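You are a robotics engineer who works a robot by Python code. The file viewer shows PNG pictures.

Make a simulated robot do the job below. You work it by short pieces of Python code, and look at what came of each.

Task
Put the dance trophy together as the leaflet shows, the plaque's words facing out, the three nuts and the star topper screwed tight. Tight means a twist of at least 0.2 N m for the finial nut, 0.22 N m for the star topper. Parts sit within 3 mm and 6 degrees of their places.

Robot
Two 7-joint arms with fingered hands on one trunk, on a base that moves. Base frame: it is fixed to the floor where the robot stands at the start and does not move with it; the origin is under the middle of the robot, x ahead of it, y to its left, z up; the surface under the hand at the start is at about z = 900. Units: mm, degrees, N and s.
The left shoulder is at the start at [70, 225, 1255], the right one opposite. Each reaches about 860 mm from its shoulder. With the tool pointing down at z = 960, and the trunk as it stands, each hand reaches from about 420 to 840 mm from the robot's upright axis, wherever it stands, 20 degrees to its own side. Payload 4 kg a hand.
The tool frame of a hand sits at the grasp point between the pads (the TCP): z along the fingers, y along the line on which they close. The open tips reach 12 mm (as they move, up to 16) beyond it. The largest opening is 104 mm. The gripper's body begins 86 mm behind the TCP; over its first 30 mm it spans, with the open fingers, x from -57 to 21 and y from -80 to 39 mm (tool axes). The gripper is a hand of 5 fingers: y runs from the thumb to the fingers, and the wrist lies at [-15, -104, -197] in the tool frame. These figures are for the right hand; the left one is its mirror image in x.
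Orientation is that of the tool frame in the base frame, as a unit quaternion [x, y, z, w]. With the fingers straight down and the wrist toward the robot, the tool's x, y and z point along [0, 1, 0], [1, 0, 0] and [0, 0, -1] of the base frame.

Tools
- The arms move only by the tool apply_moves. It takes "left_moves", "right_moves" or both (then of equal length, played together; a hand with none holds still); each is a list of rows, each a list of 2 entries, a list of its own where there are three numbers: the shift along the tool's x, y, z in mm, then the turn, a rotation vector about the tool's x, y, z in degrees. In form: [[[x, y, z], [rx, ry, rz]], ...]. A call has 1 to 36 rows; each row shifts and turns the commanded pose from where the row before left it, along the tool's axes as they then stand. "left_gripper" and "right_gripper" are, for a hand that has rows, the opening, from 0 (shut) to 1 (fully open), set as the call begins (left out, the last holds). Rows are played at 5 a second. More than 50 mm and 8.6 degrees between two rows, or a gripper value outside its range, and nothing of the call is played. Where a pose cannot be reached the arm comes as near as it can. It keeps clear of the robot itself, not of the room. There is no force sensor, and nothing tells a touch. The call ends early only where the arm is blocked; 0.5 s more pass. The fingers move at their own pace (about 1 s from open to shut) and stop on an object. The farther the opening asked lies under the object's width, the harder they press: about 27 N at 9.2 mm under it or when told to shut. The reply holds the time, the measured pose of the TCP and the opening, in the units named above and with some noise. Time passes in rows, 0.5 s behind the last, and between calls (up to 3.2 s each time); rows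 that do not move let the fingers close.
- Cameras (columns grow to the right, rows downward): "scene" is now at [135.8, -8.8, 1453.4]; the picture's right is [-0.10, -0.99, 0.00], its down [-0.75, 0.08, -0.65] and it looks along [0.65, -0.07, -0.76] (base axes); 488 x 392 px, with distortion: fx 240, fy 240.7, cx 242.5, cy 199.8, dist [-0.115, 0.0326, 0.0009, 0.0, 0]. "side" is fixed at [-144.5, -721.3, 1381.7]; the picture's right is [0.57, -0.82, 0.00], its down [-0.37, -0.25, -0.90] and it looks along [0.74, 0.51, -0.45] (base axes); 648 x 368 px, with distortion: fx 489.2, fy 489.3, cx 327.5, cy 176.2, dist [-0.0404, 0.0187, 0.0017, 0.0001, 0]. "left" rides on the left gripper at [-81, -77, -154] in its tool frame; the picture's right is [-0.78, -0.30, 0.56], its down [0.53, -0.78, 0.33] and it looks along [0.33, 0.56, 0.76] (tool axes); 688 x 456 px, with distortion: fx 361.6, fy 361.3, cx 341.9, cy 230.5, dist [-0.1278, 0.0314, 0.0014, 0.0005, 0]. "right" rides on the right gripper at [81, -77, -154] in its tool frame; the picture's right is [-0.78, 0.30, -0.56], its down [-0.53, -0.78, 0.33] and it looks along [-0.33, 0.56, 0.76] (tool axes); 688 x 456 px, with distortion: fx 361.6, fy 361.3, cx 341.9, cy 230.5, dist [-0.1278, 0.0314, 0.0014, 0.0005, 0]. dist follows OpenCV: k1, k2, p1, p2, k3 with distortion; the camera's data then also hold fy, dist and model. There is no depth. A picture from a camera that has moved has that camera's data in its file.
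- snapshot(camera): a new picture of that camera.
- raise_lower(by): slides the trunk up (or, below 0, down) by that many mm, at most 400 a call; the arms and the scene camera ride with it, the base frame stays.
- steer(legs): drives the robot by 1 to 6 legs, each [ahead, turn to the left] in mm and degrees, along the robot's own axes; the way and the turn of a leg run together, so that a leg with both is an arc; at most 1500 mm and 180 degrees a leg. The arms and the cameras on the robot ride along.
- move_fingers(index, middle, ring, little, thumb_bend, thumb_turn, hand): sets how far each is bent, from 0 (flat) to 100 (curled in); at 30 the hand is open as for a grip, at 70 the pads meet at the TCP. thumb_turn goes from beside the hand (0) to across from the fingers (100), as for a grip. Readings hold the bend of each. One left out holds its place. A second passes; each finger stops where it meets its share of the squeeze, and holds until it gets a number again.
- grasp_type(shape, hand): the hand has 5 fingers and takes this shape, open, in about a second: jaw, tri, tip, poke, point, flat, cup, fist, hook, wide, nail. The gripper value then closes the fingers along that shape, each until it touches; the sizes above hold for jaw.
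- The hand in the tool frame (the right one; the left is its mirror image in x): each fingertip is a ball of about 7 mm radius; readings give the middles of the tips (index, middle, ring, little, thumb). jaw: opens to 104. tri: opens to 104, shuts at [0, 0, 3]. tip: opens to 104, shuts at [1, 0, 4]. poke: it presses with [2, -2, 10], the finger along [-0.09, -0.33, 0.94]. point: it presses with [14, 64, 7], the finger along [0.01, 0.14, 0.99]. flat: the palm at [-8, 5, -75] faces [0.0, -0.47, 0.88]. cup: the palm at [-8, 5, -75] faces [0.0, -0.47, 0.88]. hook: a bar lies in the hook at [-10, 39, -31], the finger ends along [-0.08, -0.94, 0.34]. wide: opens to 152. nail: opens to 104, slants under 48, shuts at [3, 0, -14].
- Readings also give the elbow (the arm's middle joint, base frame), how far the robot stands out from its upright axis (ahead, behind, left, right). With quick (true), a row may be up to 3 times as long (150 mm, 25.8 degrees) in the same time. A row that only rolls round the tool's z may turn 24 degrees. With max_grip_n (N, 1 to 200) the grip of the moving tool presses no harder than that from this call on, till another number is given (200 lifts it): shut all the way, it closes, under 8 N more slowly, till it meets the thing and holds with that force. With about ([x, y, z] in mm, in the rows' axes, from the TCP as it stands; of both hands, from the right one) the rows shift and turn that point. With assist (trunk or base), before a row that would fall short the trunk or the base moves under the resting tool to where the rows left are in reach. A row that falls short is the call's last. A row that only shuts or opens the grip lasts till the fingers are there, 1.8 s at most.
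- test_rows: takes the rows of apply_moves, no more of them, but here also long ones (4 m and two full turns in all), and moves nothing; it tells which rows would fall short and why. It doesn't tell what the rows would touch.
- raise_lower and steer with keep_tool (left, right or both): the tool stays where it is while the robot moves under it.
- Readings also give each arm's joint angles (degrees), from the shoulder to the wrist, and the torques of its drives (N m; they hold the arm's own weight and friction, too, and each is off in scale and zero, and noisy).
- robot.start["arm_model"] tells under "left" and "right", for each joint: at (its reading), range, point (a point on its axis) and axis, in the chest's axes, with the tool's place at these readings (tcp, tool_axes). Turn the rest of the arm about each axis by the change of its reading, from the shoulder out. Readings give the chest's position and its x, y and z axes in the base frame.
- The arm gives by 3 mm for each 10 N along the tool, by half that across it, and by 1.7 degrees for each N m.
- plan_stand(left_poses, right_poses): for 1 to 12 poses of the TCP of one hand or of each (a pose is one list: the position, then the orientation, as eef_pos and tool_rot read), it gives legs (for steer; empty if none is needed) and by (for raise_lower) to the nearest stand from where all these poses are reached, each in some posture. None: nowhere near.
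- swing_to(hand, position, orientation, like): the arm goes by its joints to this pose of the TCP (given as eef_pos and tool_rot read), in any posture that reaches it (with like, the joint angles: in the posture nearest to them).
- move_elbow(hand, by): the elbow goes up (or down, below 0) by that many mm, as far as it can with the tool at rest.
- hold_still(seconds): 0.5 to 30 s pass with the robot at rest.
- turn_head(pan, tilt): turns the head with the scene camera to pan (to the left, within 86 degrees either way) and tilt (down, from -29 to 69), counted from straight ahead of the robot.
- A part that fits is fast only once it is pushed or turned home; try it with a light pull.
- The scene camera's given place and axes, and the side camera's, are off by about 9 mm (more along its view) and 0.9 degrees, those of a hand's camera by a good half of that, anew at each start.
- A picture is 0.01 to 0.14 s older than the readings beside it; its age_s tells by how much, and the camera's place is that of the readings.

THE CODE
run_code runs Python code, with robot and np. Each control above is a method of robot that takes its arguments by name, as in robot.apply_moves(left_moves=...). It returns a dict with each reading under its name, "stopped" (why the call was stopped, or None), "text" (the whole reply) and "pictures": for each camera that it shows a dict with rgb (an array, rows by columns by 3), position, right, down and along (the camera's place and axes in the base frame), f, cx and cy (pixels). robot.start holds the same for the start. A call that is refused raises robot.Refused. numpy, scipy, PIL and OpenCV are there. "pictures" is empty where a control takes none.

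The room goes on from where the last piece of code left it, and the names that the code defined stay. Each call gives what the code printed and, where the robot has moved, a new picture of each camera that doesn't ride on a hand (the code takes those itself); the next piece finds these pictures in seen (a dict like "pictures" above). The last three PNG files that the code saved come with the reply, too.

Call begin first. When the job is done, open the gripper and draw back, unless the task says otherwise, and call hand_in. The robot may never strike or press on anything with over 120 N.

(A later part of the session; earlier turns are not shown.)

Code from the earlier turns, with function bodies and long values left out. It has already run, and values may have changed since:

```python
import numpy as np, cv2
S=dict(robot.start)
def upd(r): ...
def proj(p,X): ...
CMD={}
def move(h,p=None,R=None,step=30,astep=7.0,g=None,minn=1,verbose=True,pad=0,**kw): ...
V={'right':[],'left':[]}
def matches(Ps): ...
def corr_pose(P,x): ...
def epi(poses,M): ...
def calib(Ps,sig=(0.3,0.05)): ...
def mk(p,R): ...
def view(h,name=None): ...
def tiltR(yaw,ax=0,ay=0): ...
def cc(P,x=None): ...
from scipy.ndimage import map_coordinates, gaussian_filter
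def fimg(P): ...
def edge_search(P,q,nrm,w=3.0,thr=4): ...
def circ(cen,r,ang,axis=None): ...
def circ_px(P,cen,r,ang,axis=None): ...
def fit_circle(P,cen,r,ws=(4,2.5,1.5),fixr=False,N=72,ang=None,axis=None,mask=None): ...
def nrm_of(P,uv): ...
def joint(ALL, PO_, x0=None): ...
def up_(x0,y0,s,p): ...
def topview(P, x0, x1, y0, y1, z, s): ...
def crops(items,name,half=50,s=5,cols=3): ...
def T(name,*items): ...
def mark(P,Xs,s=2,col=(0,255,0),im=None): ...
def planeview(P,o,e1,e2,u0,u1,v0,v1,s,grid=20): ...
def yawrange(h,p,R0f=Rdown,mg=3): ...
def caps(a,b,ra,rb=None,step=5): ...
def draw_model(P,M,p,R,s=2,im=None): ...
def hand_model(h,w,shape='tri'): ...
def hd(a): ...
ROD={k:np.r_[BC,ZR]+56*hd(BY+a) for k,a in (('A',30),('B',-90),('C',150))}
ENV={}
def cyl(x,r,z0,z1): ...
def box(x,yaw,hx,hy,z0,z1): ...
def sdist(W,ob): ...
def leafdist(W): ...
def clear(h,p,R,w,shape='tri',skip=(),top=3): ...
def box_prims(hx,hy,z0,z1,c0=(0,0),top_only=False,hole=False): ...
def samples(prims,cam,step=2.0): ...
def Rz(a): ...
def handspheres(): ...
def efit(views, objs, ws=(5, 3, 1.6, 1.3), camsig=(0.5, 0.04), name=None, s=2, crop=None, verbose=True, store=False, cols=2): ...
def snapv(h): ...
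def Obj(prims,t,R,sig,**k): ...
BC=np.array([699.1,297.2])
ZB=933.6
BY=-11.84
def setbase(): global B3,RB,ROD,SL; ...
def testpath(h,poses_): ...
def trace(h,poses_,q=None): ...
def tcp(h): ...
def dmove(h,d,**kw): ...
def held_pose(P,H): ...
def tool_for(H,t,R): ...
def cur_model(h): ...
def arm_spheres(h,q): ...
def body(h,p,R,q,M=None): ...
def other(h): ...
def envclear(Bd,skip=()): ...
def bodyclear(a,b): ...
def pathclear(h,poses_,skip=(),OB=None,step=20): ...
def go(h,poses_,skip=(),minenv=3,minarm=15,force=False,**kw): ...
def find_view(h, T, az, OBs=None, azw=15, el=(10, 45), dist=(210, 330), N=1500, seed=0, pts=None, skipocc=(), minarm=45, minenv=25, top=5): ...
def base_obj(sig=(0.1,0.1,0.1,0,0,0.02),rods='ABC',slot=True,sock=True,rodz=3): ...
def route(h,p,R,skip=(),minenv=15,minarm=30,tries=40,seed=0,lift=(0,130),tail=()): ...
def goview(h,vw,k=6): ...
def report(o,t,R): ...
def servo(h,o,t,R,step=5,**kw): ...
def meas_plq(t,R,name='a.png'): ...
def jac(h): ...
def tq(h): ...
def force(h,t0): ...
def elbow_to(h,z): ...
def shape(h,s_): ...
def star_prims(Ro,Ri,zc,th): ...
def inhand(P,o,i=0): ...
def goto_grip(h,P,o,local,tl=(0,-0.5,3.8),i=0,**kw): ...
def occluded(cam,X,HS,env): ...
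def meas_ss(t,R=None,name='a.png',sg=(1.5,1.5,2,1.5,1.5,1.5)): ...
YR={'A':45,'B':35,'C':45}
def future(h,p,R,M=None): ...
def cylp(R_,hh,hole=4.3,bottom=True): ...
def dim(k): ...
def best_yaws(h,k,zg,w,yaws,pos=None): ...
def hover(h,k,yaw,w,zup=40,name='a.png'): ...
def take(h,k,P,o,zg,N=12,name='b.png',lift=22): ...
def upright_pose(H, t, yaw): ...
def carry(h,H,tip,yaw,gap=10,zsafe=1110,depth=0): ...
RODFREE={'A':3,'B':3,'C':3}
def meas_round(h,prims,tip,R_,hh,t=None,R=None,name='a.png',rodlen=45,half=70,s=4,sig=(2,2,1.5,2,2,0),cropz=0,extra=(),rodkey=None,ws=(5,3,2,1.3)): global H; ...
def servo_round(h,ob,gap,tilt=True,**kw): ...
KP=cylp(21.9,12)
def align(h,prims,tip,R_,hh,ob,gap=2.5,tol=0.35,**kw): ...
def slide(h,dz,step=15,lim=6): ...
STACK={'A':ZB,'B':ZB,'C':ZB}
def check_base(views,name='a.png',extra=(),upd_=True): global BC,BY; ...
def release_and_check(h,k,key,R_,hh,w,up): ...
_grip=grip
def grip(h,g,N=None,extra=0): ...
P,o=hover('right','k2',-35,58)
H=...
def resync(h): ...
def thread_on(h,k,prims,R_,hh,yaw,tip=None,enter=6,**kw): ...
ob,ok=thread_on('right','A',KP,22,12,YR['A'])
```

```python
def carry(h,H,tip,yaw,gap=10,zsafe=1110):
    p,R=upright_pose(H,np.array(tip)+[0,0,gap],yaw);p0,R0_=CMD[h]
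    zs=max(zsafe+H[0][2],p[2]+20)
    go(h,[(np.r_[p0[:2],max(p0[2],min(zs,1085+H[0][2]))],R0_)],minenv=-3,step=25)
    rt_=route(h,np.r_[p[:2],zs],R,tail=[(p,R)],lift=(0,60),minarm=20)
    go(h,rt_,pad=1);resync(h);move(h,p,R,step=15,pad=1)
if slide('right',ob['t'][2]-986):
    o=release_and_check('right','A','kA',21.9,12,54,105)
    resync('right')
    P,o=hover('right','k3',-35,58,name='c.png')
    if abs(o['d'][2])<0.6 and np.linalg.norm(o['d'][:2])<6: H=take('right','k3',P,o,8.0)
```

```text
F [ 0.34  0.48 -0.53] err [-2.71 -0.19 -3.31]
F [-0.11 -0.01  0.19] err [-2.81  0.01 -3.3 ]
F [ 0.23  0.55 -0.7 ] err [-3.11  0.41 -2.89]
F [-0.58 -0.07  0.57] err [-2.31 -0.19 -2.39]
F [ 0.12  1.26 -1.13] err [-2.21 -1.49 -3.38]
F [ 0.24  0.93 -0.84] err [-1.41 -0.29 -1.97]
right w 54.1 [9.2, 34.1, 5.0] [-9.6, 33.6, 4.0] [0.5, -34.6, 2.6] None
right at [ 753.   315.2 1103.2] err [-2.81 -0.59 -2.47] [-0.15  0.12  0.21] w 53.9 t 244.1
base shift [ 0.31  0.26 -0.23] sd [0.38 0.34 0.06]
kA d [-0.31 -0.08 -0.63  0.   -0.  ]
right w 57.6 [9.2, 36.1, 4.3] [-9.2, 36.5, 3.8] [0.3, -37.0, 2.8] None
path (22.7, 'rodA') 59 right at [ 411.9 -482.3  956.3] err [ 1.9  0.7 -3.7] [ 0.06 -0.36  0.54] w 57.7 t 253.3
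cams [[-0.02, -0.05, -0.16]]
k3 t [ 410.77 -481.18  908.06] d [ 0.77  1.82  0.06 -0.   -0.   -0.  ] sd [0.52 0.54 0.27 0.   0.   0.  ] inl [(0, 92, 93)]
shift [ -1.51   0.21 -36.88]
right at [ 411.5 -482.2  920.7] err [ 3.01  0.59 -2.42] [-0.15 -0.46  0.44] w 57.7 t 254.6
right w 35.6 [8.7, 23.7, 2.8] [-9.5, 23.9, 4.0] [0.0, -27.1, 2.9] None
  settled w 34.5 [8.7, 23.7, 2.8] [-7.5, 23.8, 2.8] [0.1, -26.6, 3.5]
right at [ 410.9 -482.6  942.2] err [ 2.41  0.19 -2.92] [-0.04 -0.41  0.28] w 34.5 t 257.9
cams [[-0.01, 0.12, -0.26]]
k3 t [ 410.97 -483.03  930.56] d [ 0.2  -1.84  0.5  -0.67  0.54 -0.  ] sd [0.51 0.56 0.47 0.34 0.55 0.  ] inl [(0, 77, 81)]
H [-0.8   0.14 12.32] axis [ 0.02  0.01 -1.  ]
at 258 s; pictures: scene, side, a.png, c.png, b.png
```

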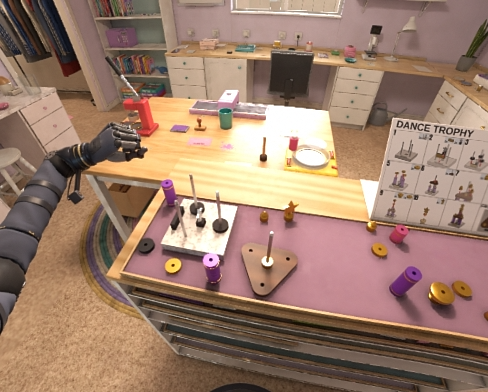

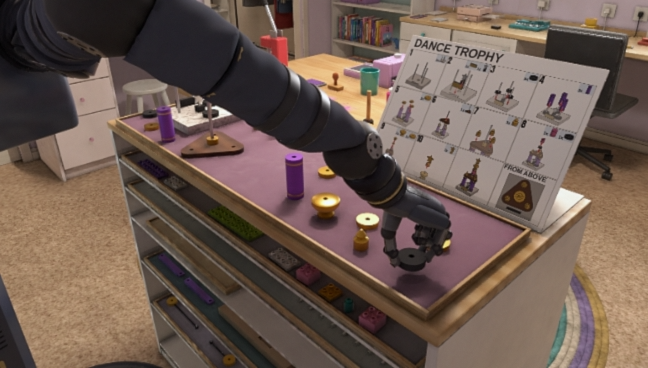

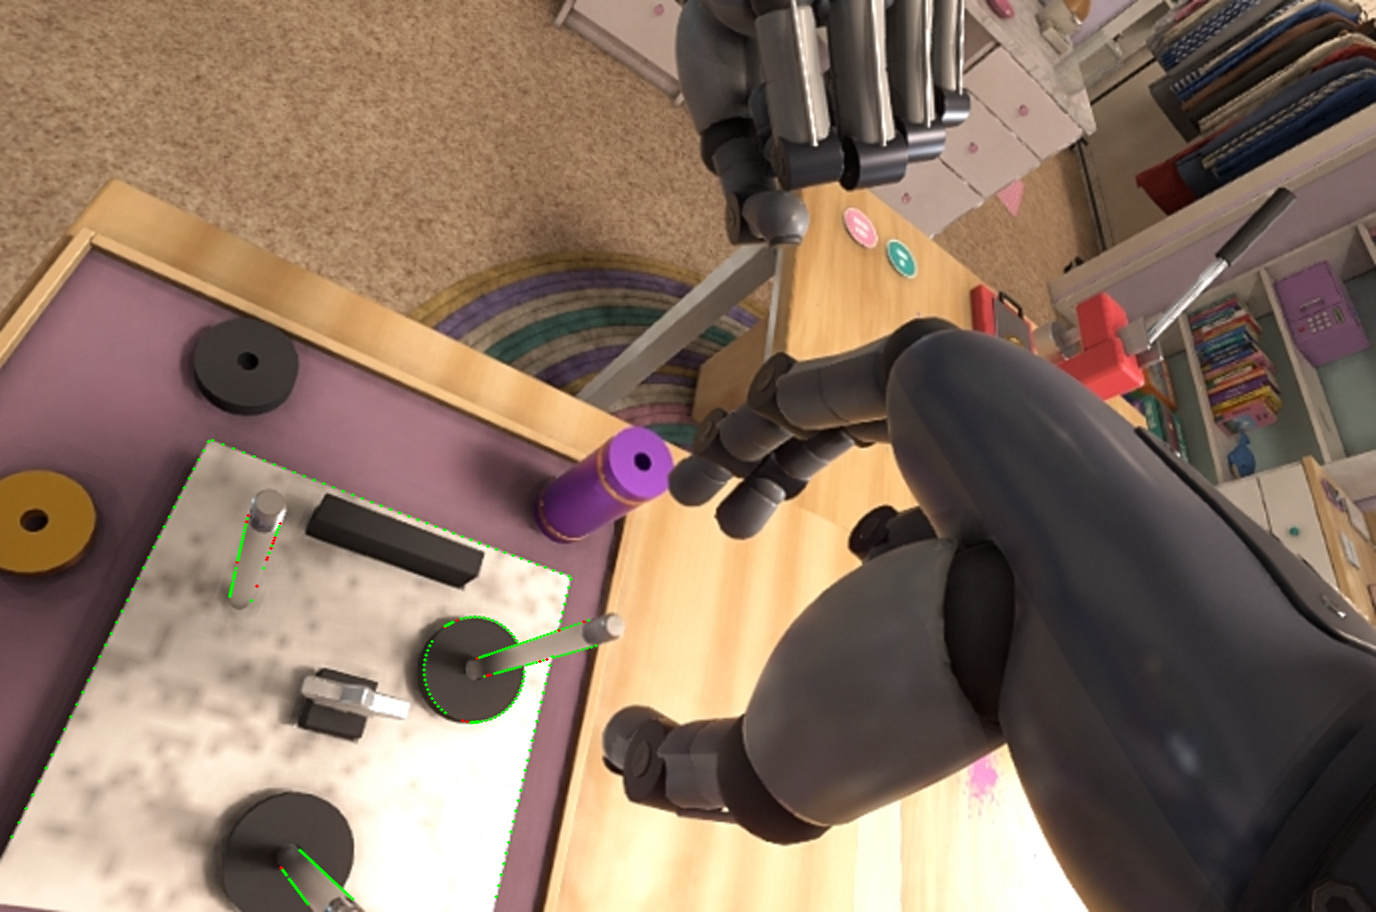

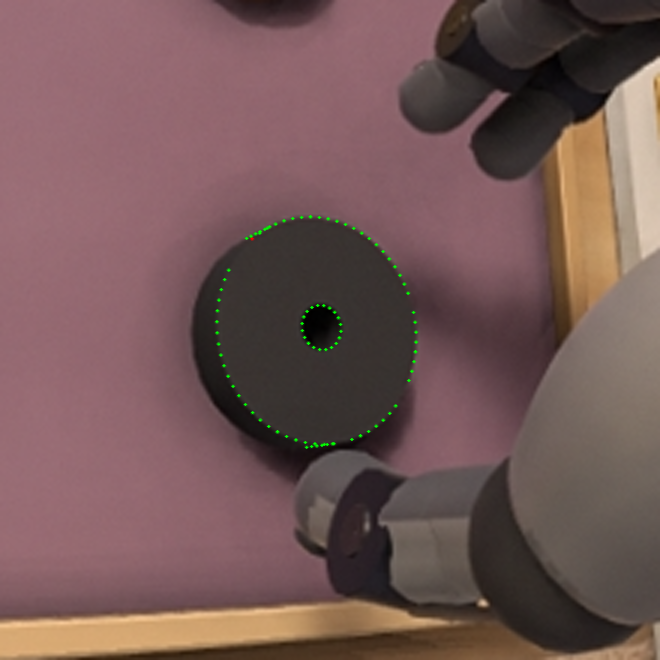

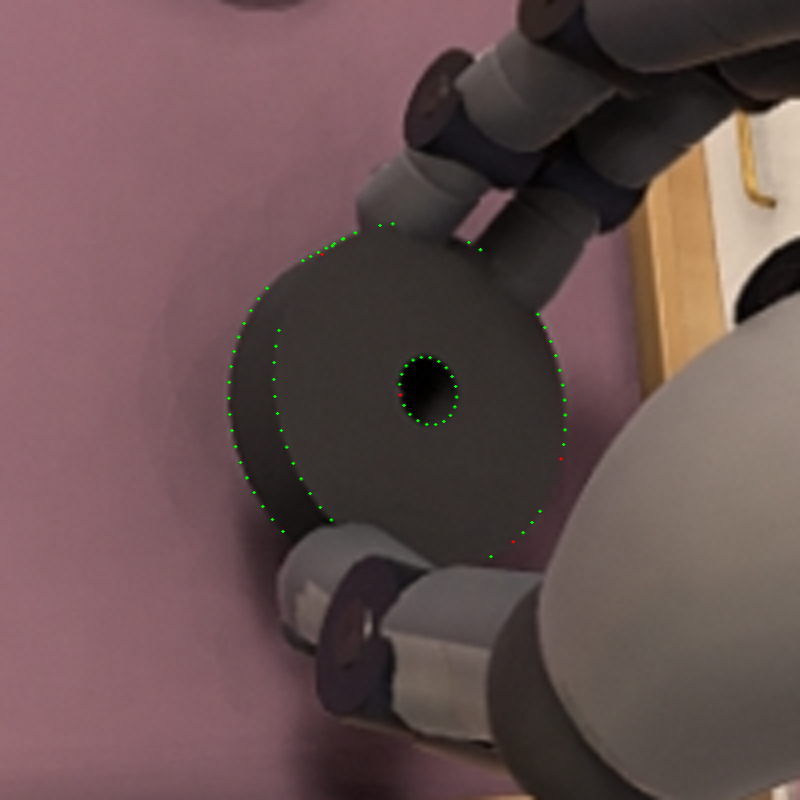

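```python
ob,ok=thread_on('right','C',KP,22,12,YR['C']);print(ok)
if ok and slide('right',ob['t'][2]-986):
    o=release_and_check('right','C','kC',21.9,12,54,105)
```

```text
path (45.8, 'table') 330 right at [ 412.9 -484.2 1096.4] err [ 1.67 -1.83 -0.92] [ 0.08  0.   -0.15] w 33.9 t 259.9
path (44.5, 'rodC') 81 right at [ 660.7  330.6 1124.1] err [ 3.91 -4.2   1.78] [ 0.33 -0.06 -0.18] w 32.3 t 267.3
right at [ 655.2  336.  1088.2] err [-1.59  1.2  -0.13] [ 0.33 -0.06 -0.29] w 32.3 t 268.3
off [-0.94  0.38  7.44] sd [0.17 0.14 0.2 ] tilt [-0.19 -0.76] rod shift [-0.23  0.15] cams [[-0.0, -0.8, -0.6], [0.7, -0.1, -0.1]]
off [0.7  0.58 1.79] sd [0.14 0.14 0.19] tilt [ 0.06 -0.48] rod shift [-0.38  0.05] cams [[-0.4, -0.8, -0.7], [-0.0, -0.1, 0.1]]
off [-0.54 -0.16  1.67] sd [0.18 0.14 0.2 ] tilt [ 0.2  -0.46] rod shift [-0.31 -0.02] cams [[0.2, -0.7, -0.5], [0.1, -0.3, 0.1]]
off [ 0.02 -0.36  2.42] sd [0.14 0.14 0.2 ] tilt [0.25 0.09] rod shift [-0.38  0.03] cams [[-0.4, -0.9, -0.2], [0.0, -0.3, 0.1]]
right at [ 656.3  335.4 1073.6] err [-1.31  1.24 -1.41] [ 0.38  0.41 -0.39] w 33.7 t 271.7
F [-0.91 -0.89  1.47]
off [ 0.32  0.49 -6.11] sd [0.14 0.14 0.19] tilt [1.6  0.08] rod shift [-0.46 -0.01] cams [[0.2, -0.6, -0.3], [0.0, -0.2, 0.1]]
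True
F [ 0.07  0.13 -0.01] err [-0.91  0.94 -1.66]
F [ 0.98  0.7  -1.64] err [-0.11  1.04 -0.72]
F [ 0.51  0.99 -1.29] err [-0.51  1.64 -0.97]
F [ 0.04  0.29 -0.62] err [-0.71  1.84 -1.42]
F [-0.3   0.22 -0.77] err [-0.91  1.64 -1.17]
F [-1.29  1.32 -2.59] err [-0.21  1.94 -0.12]
right w 54.4 [8.3, 34.6, 3.9] [-8.2, 33.5, 3.7] [-0.3, -35.2, 3.2] None
right at [ 655.5  335.9 1102.3] err [-2.11  1.74 -1.82] [ 0.38  0.41 -0.39] w 54.4 t 282.5
base shift [-0.01  0.21 -0.08] sd [0.39 0.34 0.06]
kC d [ 0.02 -0.11 -0.27  0.   -0.  ]
at 282 s; pictures: scene, side, b.png, a.png
```

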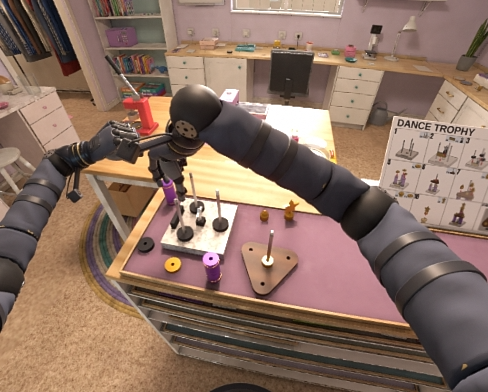

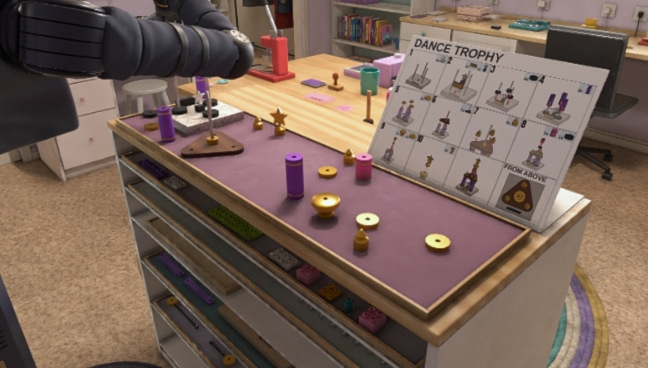

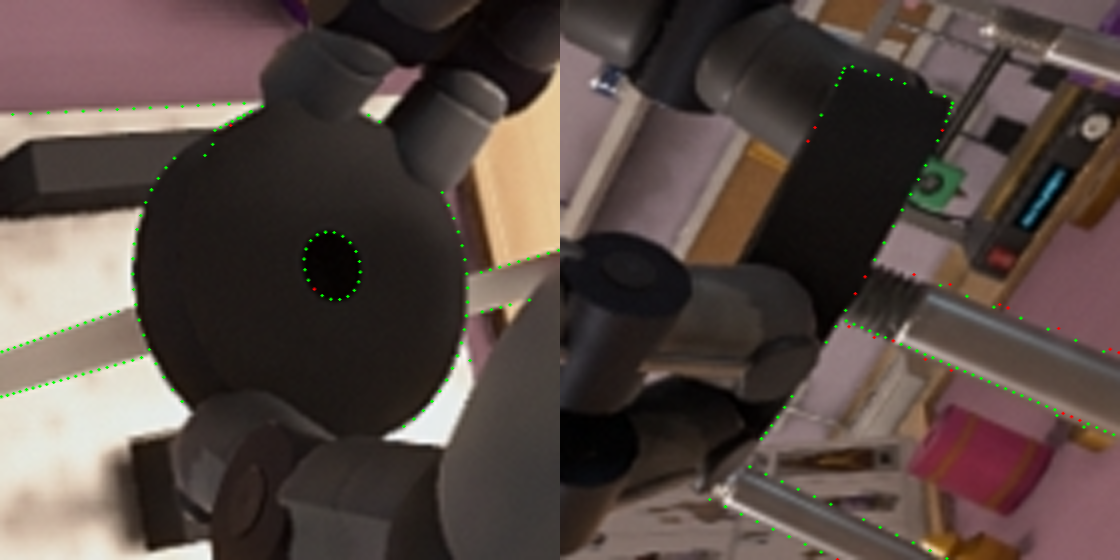

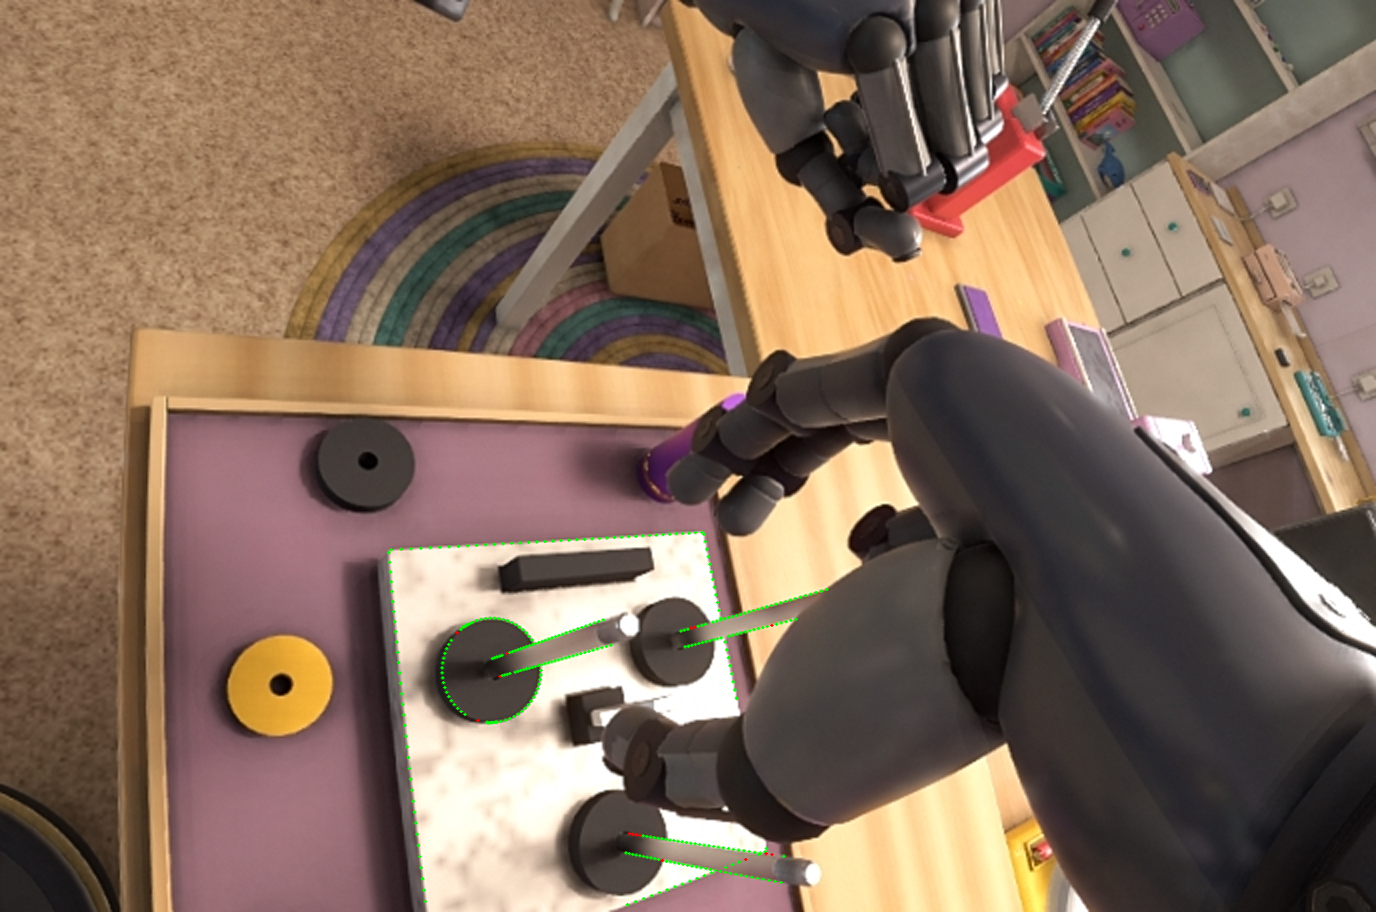

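```python
resync('right')
print(best_yaws('right','p1',71,48,(0,20,40,60,80)),best_yaws('right','p3',71,48,(-20,0,20,40)))
P,o=hover('right','p1',45,48,zup=30,name='c.png')
if abs(o['d'][2])<0.6 and np.linalg.norm(o['d'][:2])<4: H=take('right','p1',P,o,71,N=14)
```

```text
[(0, ('base', 41.2), True, 1), (20, ('base', 41.7), True, 15), (40, ('base', 44.1), True, 22), (60, ('base', 48.7), True, 25), (80, ('base', 55.7), True, 31)] [(-20, ('cup', 62.2), True, 2), (0, ('cup', 64.0), True, 6), (20, ('cup', 54.6), True, 13), (40, ('cup', 46.9), True, 20)]
right w 47.8 [9.3, 31.0, 3.8] [-7.6, 31.7, 3.3] [-0.2, -32.3, 3.3] None
path (17.4, 'rodC') 97 right at [ 552.3  252.  1021.6] err [ 1.89 -1.53 -1.4 ] [-0.32  0.13  0.23] w 47.9 t 285.9
cams [[-0.05, 0.0, 0.16]]
p1 t [552.38 253.45 907.94] d [ 1.96 -0.08 -0.06  0.   -0.    0.  ] sd [0.54 0.52 0.27 0.   0.   0.  ] inl [(0, 132, 142)]
shift [ -0.17   0.46 -40.62]
right at [552.2 253.4 982.5] err [ 1.95 -0.59  0.12] [-0.27  0.24  0.18] w 47.9 t 287.2
right w 27.3 [9.5, 19.8, 3.9] [-8.9, 20.3, 3.7] [0.3, -22.6, 3.1] None
  settled w 24.9 [9.5, 19.8, 3.9] [-8.9, 20.3, 3.7] [0.0, -21.2, 2.8]
right at [ 552.   254.4 1004.3] err [ 1.75  0.41 -0.08] [-0.27  0.24  0.18] w 25.3 t 290.3
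cams [[-0.09, 0.06, -0.14]]
p1 t [553.78 252.54 930.21] d [ 1.41 -0.91  0.27 -1.61 -0.88  0.  ] sd [0.53 0.52 0.44 0.08 0.11 0.  ] inl [(0, 133, 142)]
H [-2.79  0.19 74.69] axis [ 0.03  0.   -1.  ]
at 290 s; pictures: scene, side, c.png, b.png
```

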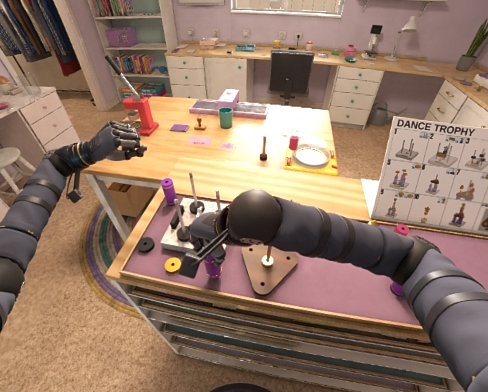

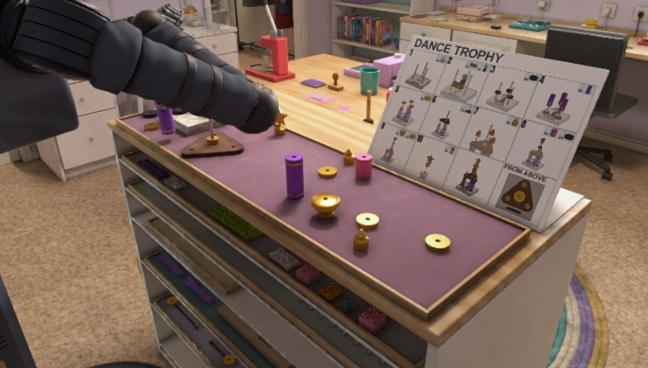

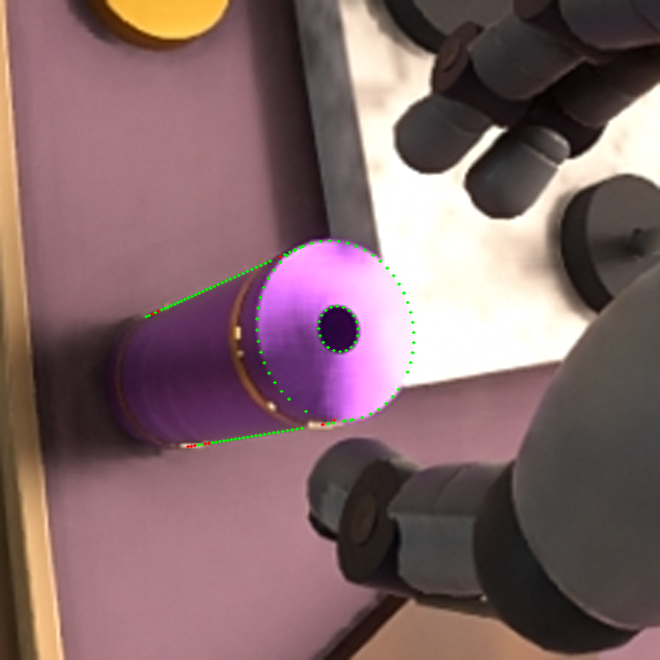

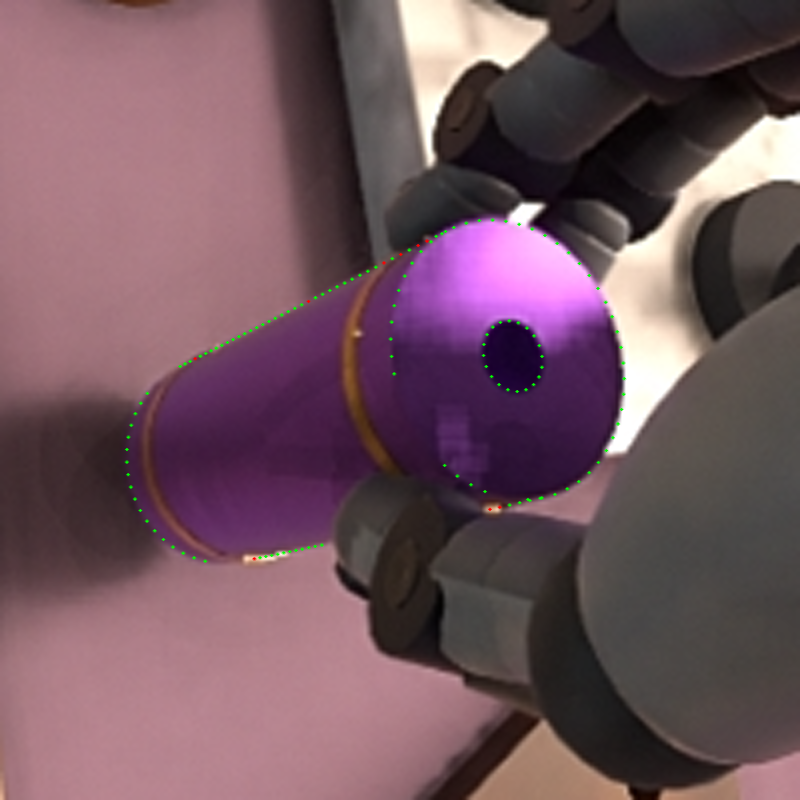

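```python
PP=cylp(17,85)
ob,ok=thread_on('right','C',PP,17,85,55,half=110,s=3,cropz=30,enter=8);print(ok)
```

```text
path (63.7, 'p3') 193 right at [ 551.   253.1 1159.4] err [-0.88 -1.6  -0.29] [-0.18 -0.02 -0.08] w 25.3 t 292.2
path (98.6, 'rodC') 101 right at [ 655.9  332.2 1184.1] err [-0.63 -2.32 -0.59] [ 0.12 -0.26  0.3 ] w 25.3 t 293.8
right at [ 657.1  334.2 1151.6] err [ 0.57 -0.32  0.86] [ 0.1   0.11 -0.38] w 25.5 t 295.3
off [ 0.83 -0.9   9.04] sd [0.12 0.15 0.18] tilt [-0.28  0.12] rod shift [-0.28  0.13] cams [[-0.2, -0.7, -0.4], [0.1, -0.1, 0.1]]
off [ 0.68 -0.63  1.99] sd [0.13 0.15 0.18] tilt [-0.2   0.04] rod shift [-0.31  0.14] cams [[-0.7, -0.7, -0.7], [0.2, -0.2, 0.4]]
off [-0.17  0.42  1.86] sd [0.12 0.15 0.18] tilt [-0.18  0.18] rod shift [-0.36  0.16] cams [[-0.3, -0.5, -0.2], [0.1, -0.0, 0.3]]
off [ 0.26 -0.38  1.87] sd [0.13 0.15 0.19] tilt [-0.07  0.31] rod shift [-0.27  0.27] cams [[-0.5, -0.5, -0.6], [0.3, -0.3, 0.3]]
off [ 0.32 -0.31  1.97] sd [0.13 0.15 0.18] tilt [-0.09  0.31] rod shift [-0.33  0.26] cams [[-0.4, -0.5, -0.4], [0.2, -0.2, 0.2]]
right at [ 655.6  334.6 1134.1] err [ 0.32 -1.24  0.09] [-0.02 -0.17 -0.28] w 26.0 t 299.6
F [-0.1  -0.76  0.56]
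off [ 0.22  0.07 -7.9 ] sd [0.12 0.15 0.18] tilt [-0.07  0.21] rod shift [-0.48  0.02] cams [[0.4, -0.8, -0.3], [0.1, -0.1, 0.1]]
True
at 300 s; pictures: scene, side, a.png, b.png
```

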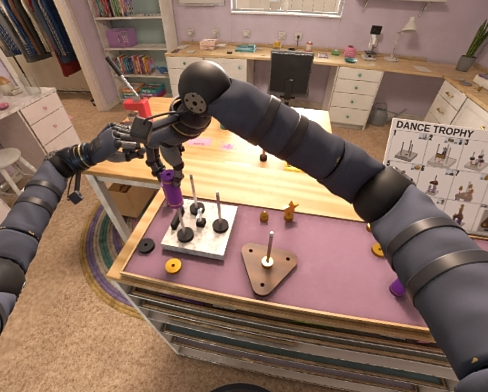

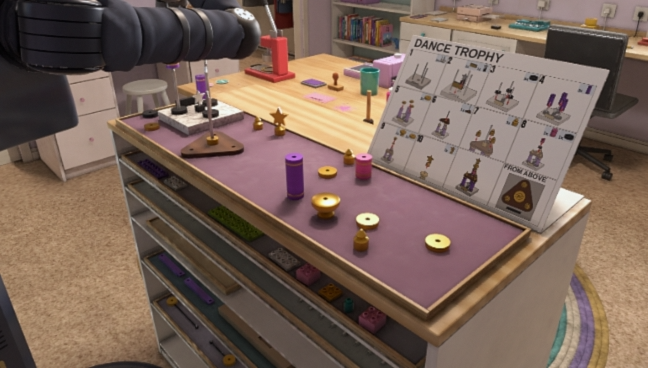

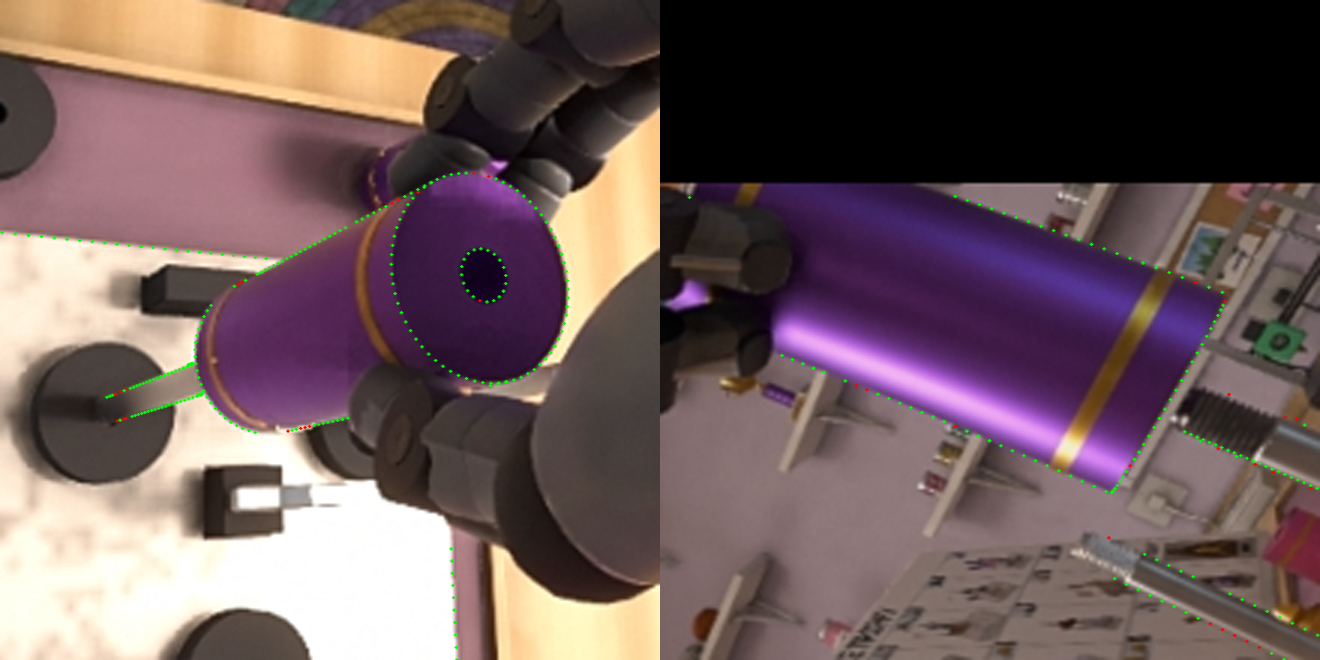

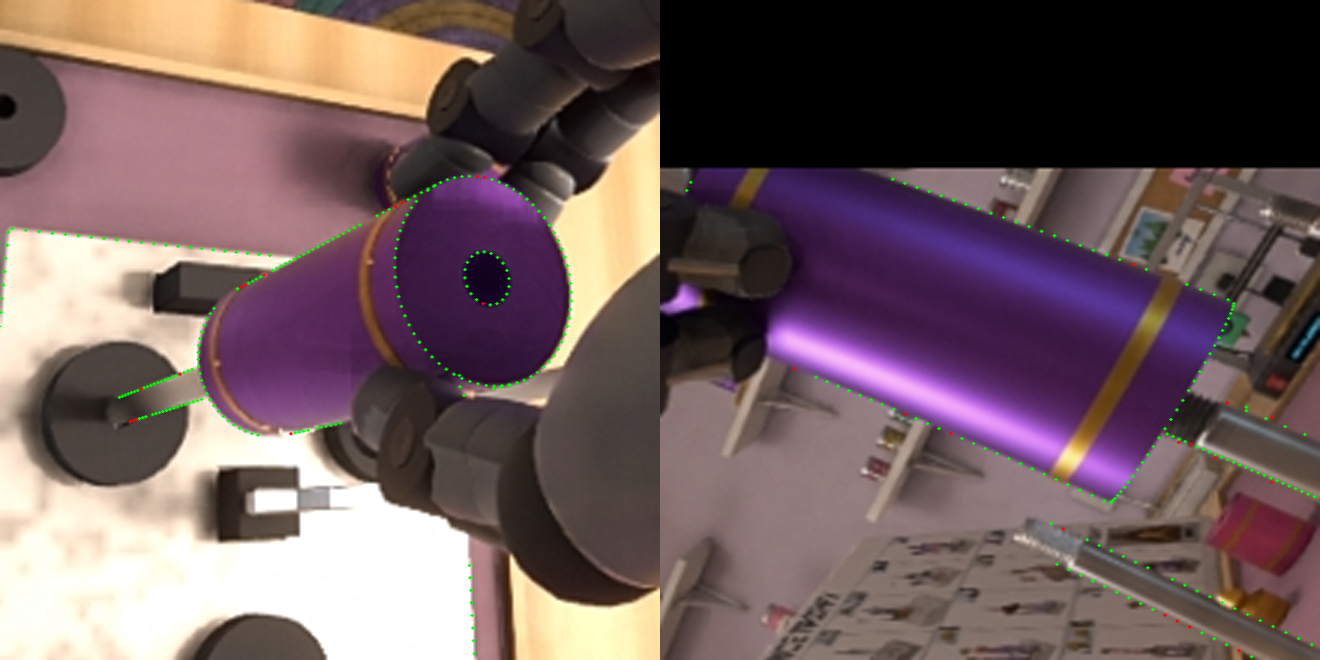

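```python
if slide('right',ob['t'][2]-STACK['C']-0.5,step=20):
    o=release_and_check('right','C','pC',17,85,46,80)
    resync('right')
    P,o=hover('right','p3',20,48,zup=30,name='c.png')
    if abs(o['d'][2])<0.6 and np.linalg.norm(o['d'][:2])<4: H=take('right','p3',P,o,71,N=14)
```

```text
F [ 0.68  1.3  -1.15] err [ 1.92 -1.24  0.39]
F [ 0.22  1.51 -1.24] err [ 0.42 -1.44  0.69]
F [ 0.23  0.95 -0.25] err [1.62 0.26 0.79]
F [ 0.24  0.93 -0.62] err [ 2.52 -0.44  0.59]
F [-0.45  1.92 -1.51] err [ 2.22 -0.34 -1.11]
F [-1.51  2.14 -1.14] err [ 1.72 -0.54 -0.41]
right w 45.1 [8.6, 30.6, 4.4] [-8.3, 30.2, 4.3] [0.3, -30.5, 3.2] None
right at [ 655.9  335.4 1101. ] err [ 0.62 -0.44  0.99] [-0.02 -0.17 -0.28] w 45.1 t 311.5
base shift [ 0.69 -0.3  -0.05] sd [0.39 0.34 0.07]
pC d [-0.11  0.33  0.74 -0.   -0.  ]
right w 46.3 [8.6, 32.0, 4.0] [-8.3, 30.2, 4.3] [0.3, -30.5, 3.2] None
path (20.8, 'rodC') 88 right at [ 505.6 -187.9 1020.1] err [-0.35 -0.88 -2.9 ] [0.32 0.06 0.52] w 46.3 t 318.0
cams [[-0.01, 0.02, 0.19]]
p3 t [ 506.46 -187.86  907.93] d [ 0.51 -0.84 -0.07 -0.    0.    0.  ] sd [0.54 0.52 0.27 0.   0.   0.  ] inl [(0, 140, 146)]
shift [  0.31  -0.81 -37.84]
right at [ 505.6 -188.9  982.7] err [-0.66 -1.07 -2.46] [0.32 0.06 0.52] w 46.3 t 319.4
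right w 26.7 [9.1, 17.6, 3.7] [-7.9, 18.1, 4.4] [0.1, -22.3, 2.9] None
  settled w 25.4 [9.1, 17.6, 3.7] [-7.9, 18.1, 4.4] [0.1, -22.3, 2.9]
right at [ 506.6 -188.4 1004.2] err [ 0.34 -0.57 -2.96] [0.23 0.12 0.52] w 24.9 t 322.6
cams [[-0.05, 0.01, 0.19]]
p3 t [ 507.26 -188.05  929.56] d [ 0.8  -0.19 -0.37  0.18 -1.06 -0.  ] sd [0.53 0.52 0.45 0.09 0.12 0.  ] inl [(0, 126, 140)]
H [-1.03  0.71 75.74] axis [ 0.01 -0.02 -1.  ]
at 323 s; pictures: scene, side, a.png, c.png, b.png
```

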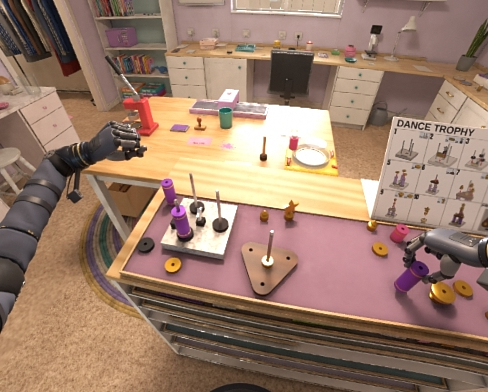

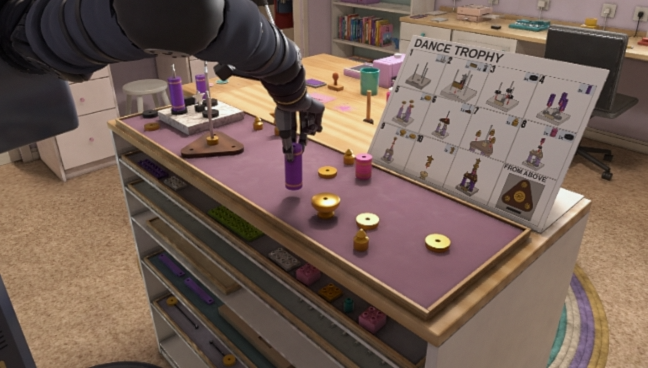

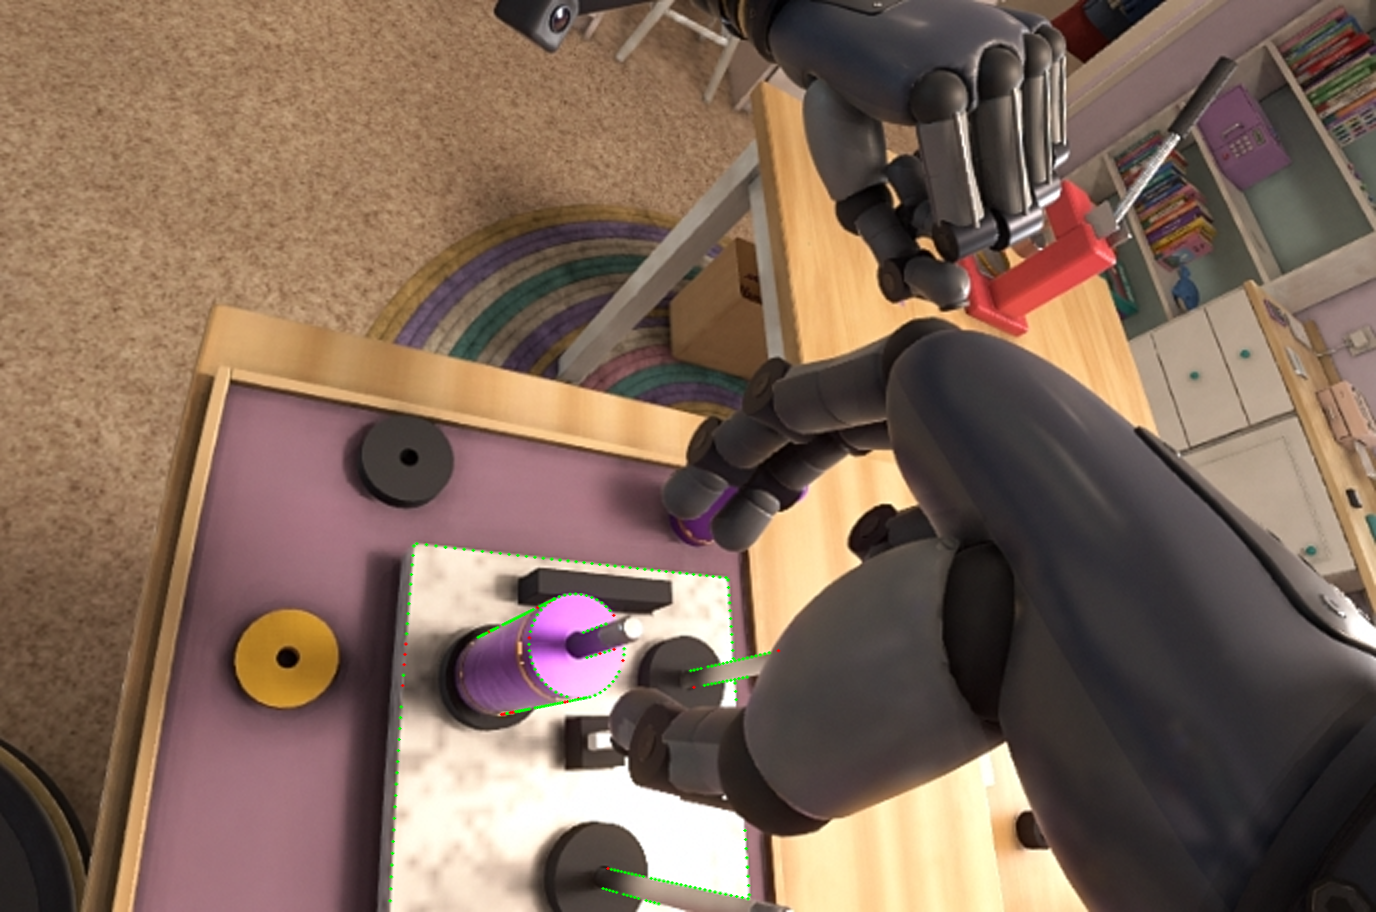

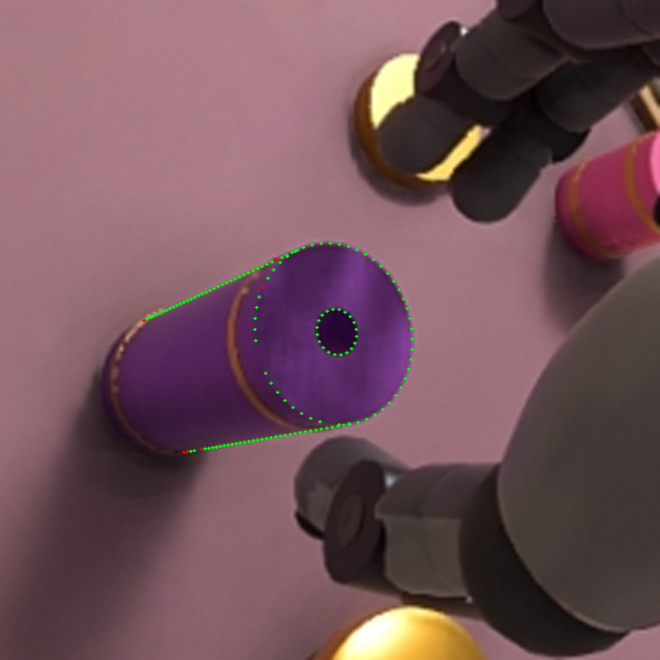

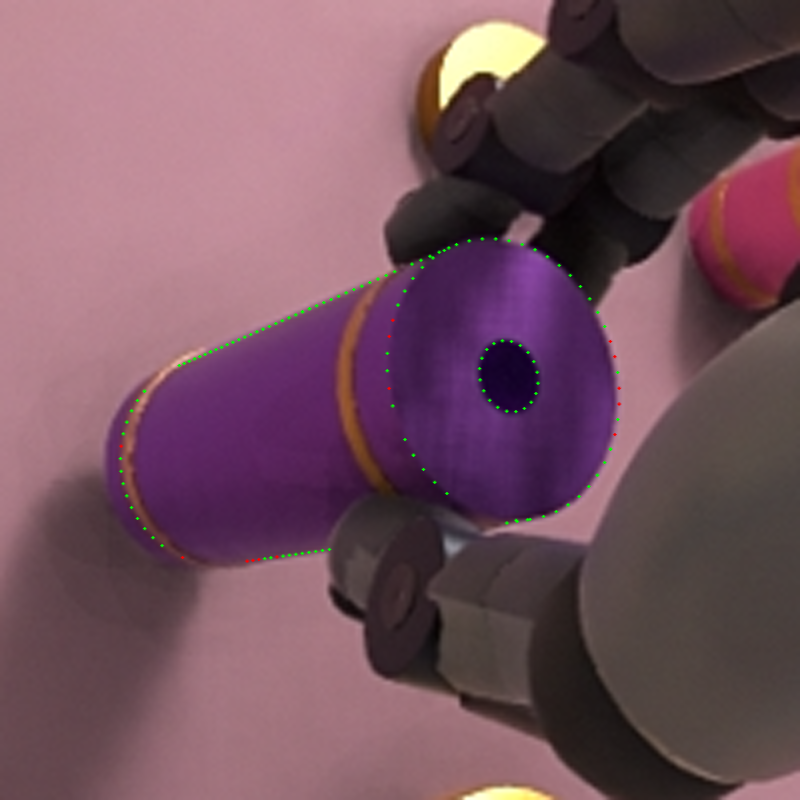

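```python
Q=[P for P in V['left'] if abs(P.get('t',0)-299.6)<0.3][-1];print(Q['t'])
Qc=cc(Q);t=ob['t'];d=Qc['position']-t;d[2]=0;d/=np.linalg.norm(d)
zs=np.arange(-5,50,0.25);q=proj(Qc,t+d*17.2+zs[:,None]*np.array([0,0,1.]))
v=np.stack([map_coordinates(fimg(Q)[:,:,k],[q[:,1],q[:,0]],order=1) for k in range(3)],1);g=np.linalg.norm(np.gradient(v,axis=0),axis=1)
print([(zs[i],round(g[i],1)) for i in range(1,len(g)-1) if g[i]>g[i-1] and g[i]>=g[i+1] and g[i]>3])
```

```text
299.6
[(np.float64(-4.0), np.float32(3.5)), (np.float64(-0.25), np.float32(10.2)), (np.float64(7.75), np.float32(14.7)), (np.float64(11.0), np.float32(13.9))]
at 323 s; pictures: none, as the robot has not moved
```

```python
def colp(hh):
    return cylp(17,hh)+[('circ',(0,0,z),17.2,'bottom') for z in (7.8,11,hh-11,hh-7.8)]
PP=colp(85)
P=snapv('right');best=None
t,R=held_pose(P,H)
o2=efit([P],[Obj(PP,np.r_[507.0,-188.5,t[2]],np.eye(3),[2,2,0.7,2,2,0],name='p3')],ws=(2.5,2,1.3),name='c.png',s=4,crop=(t+[0,0,60],100))
H=inhand(P,o2[0]);print(H[0],H[1][:,2])
ob,ok=thread_on('right','B',PP,17,85,45,half=110,s=3,cropz=30,enter=8,ws=(3.5,2.5,2,1.3));print(ok)
```

```text
cams [[0.08, -0.07, -0.08]]
p3 t [ 505.72 -187.4   929.53] d [-1.28  1.1   0.16  0.57 -0.12  0.  ] sd [0.53 0.52 0.44 0.09 0.11 0.  ] inl [(0, 175, 189)]
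[ 0.23 -0.6  75.5 ] [-0.01 -0.01 -1.  ]
path (89.8, 'cup') 330 right at [ 504.5 -187.2 1159.2] err [-1.86  0.4  -1.3 ] [0.12 0.   0.19] w 24.9 t 324.6
path (104.4, 'rodB') 158 right at [ 690.4  241.  1184.3] err [ 2.2 -2.2 -1.2] [-0.2   0.   -0.54] w 24.7 t 328.4
right at [ 689.1  243.1 1151.5] err [ 0.9 -0.1  0. ] [0.27 0.55 0.08] w 25.4 t 329.9
off [-0.74 -1.08  8.89] sd [0.13 0.14 0.16] tilt [ 1.13 -0.11] rod shift [-0.24 -0.1 ] cams [[0.1, -0.2, -0.0], [-0.1, 0.5, -0.1]]
off [0.6  0.24 1.68] sd [0.13 0.14 0.16] tilt [-0.22 -0.06] rod shift [-0.21  0.04] cams [[-0.1, -1.1, -0.0], [-0.0, 0.4, -0.0]]
off [ 0.34 -0.9   2.52] sd [0.13 0.14 0.16] tilt [-0.19  0.01] rod shift [-0.18  0.32] cams [[-0.0, -1.3, 0.2], [0.0, 0.3, -0.1]]
off [-0.2   0.65  2.1 ] sd [0.13 0.14 0.16] tilt [-0.27 -0.09] rod shift [-0.23  0.08] cams [[-0.6, -0.9, 0.0], [-0.0, 0.4, -0.1]]
off [ 0.27 -0.5   1.63] sd [0.13 0.14 0.16] tilt [-0.24 -0.12] rod shift [-0.25 -0.11] cams [[0.8, -0.5, 0.3], [-0.0, 0.5, -0.1]]
right at [ 687.5  243.8 1135. ] err [ 0.76 -0.63  0.3 ] [ 0.38  0.19 -0.02] w 24.6 t 333.7
F [ 0.01  0.16 -0.13]
off [ 0.64  0.1  -8.1 ] sd [0.13 0.14 0.16] tilt [-0.36 -0.39] rod shift [-0.23 -0.12] cams [[-0.5, -0.3, 0.2], [-0.1, 0.5, -0.2]]
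True
at 334 s; pictures: scene, side, c.png, a.png, b.png
```

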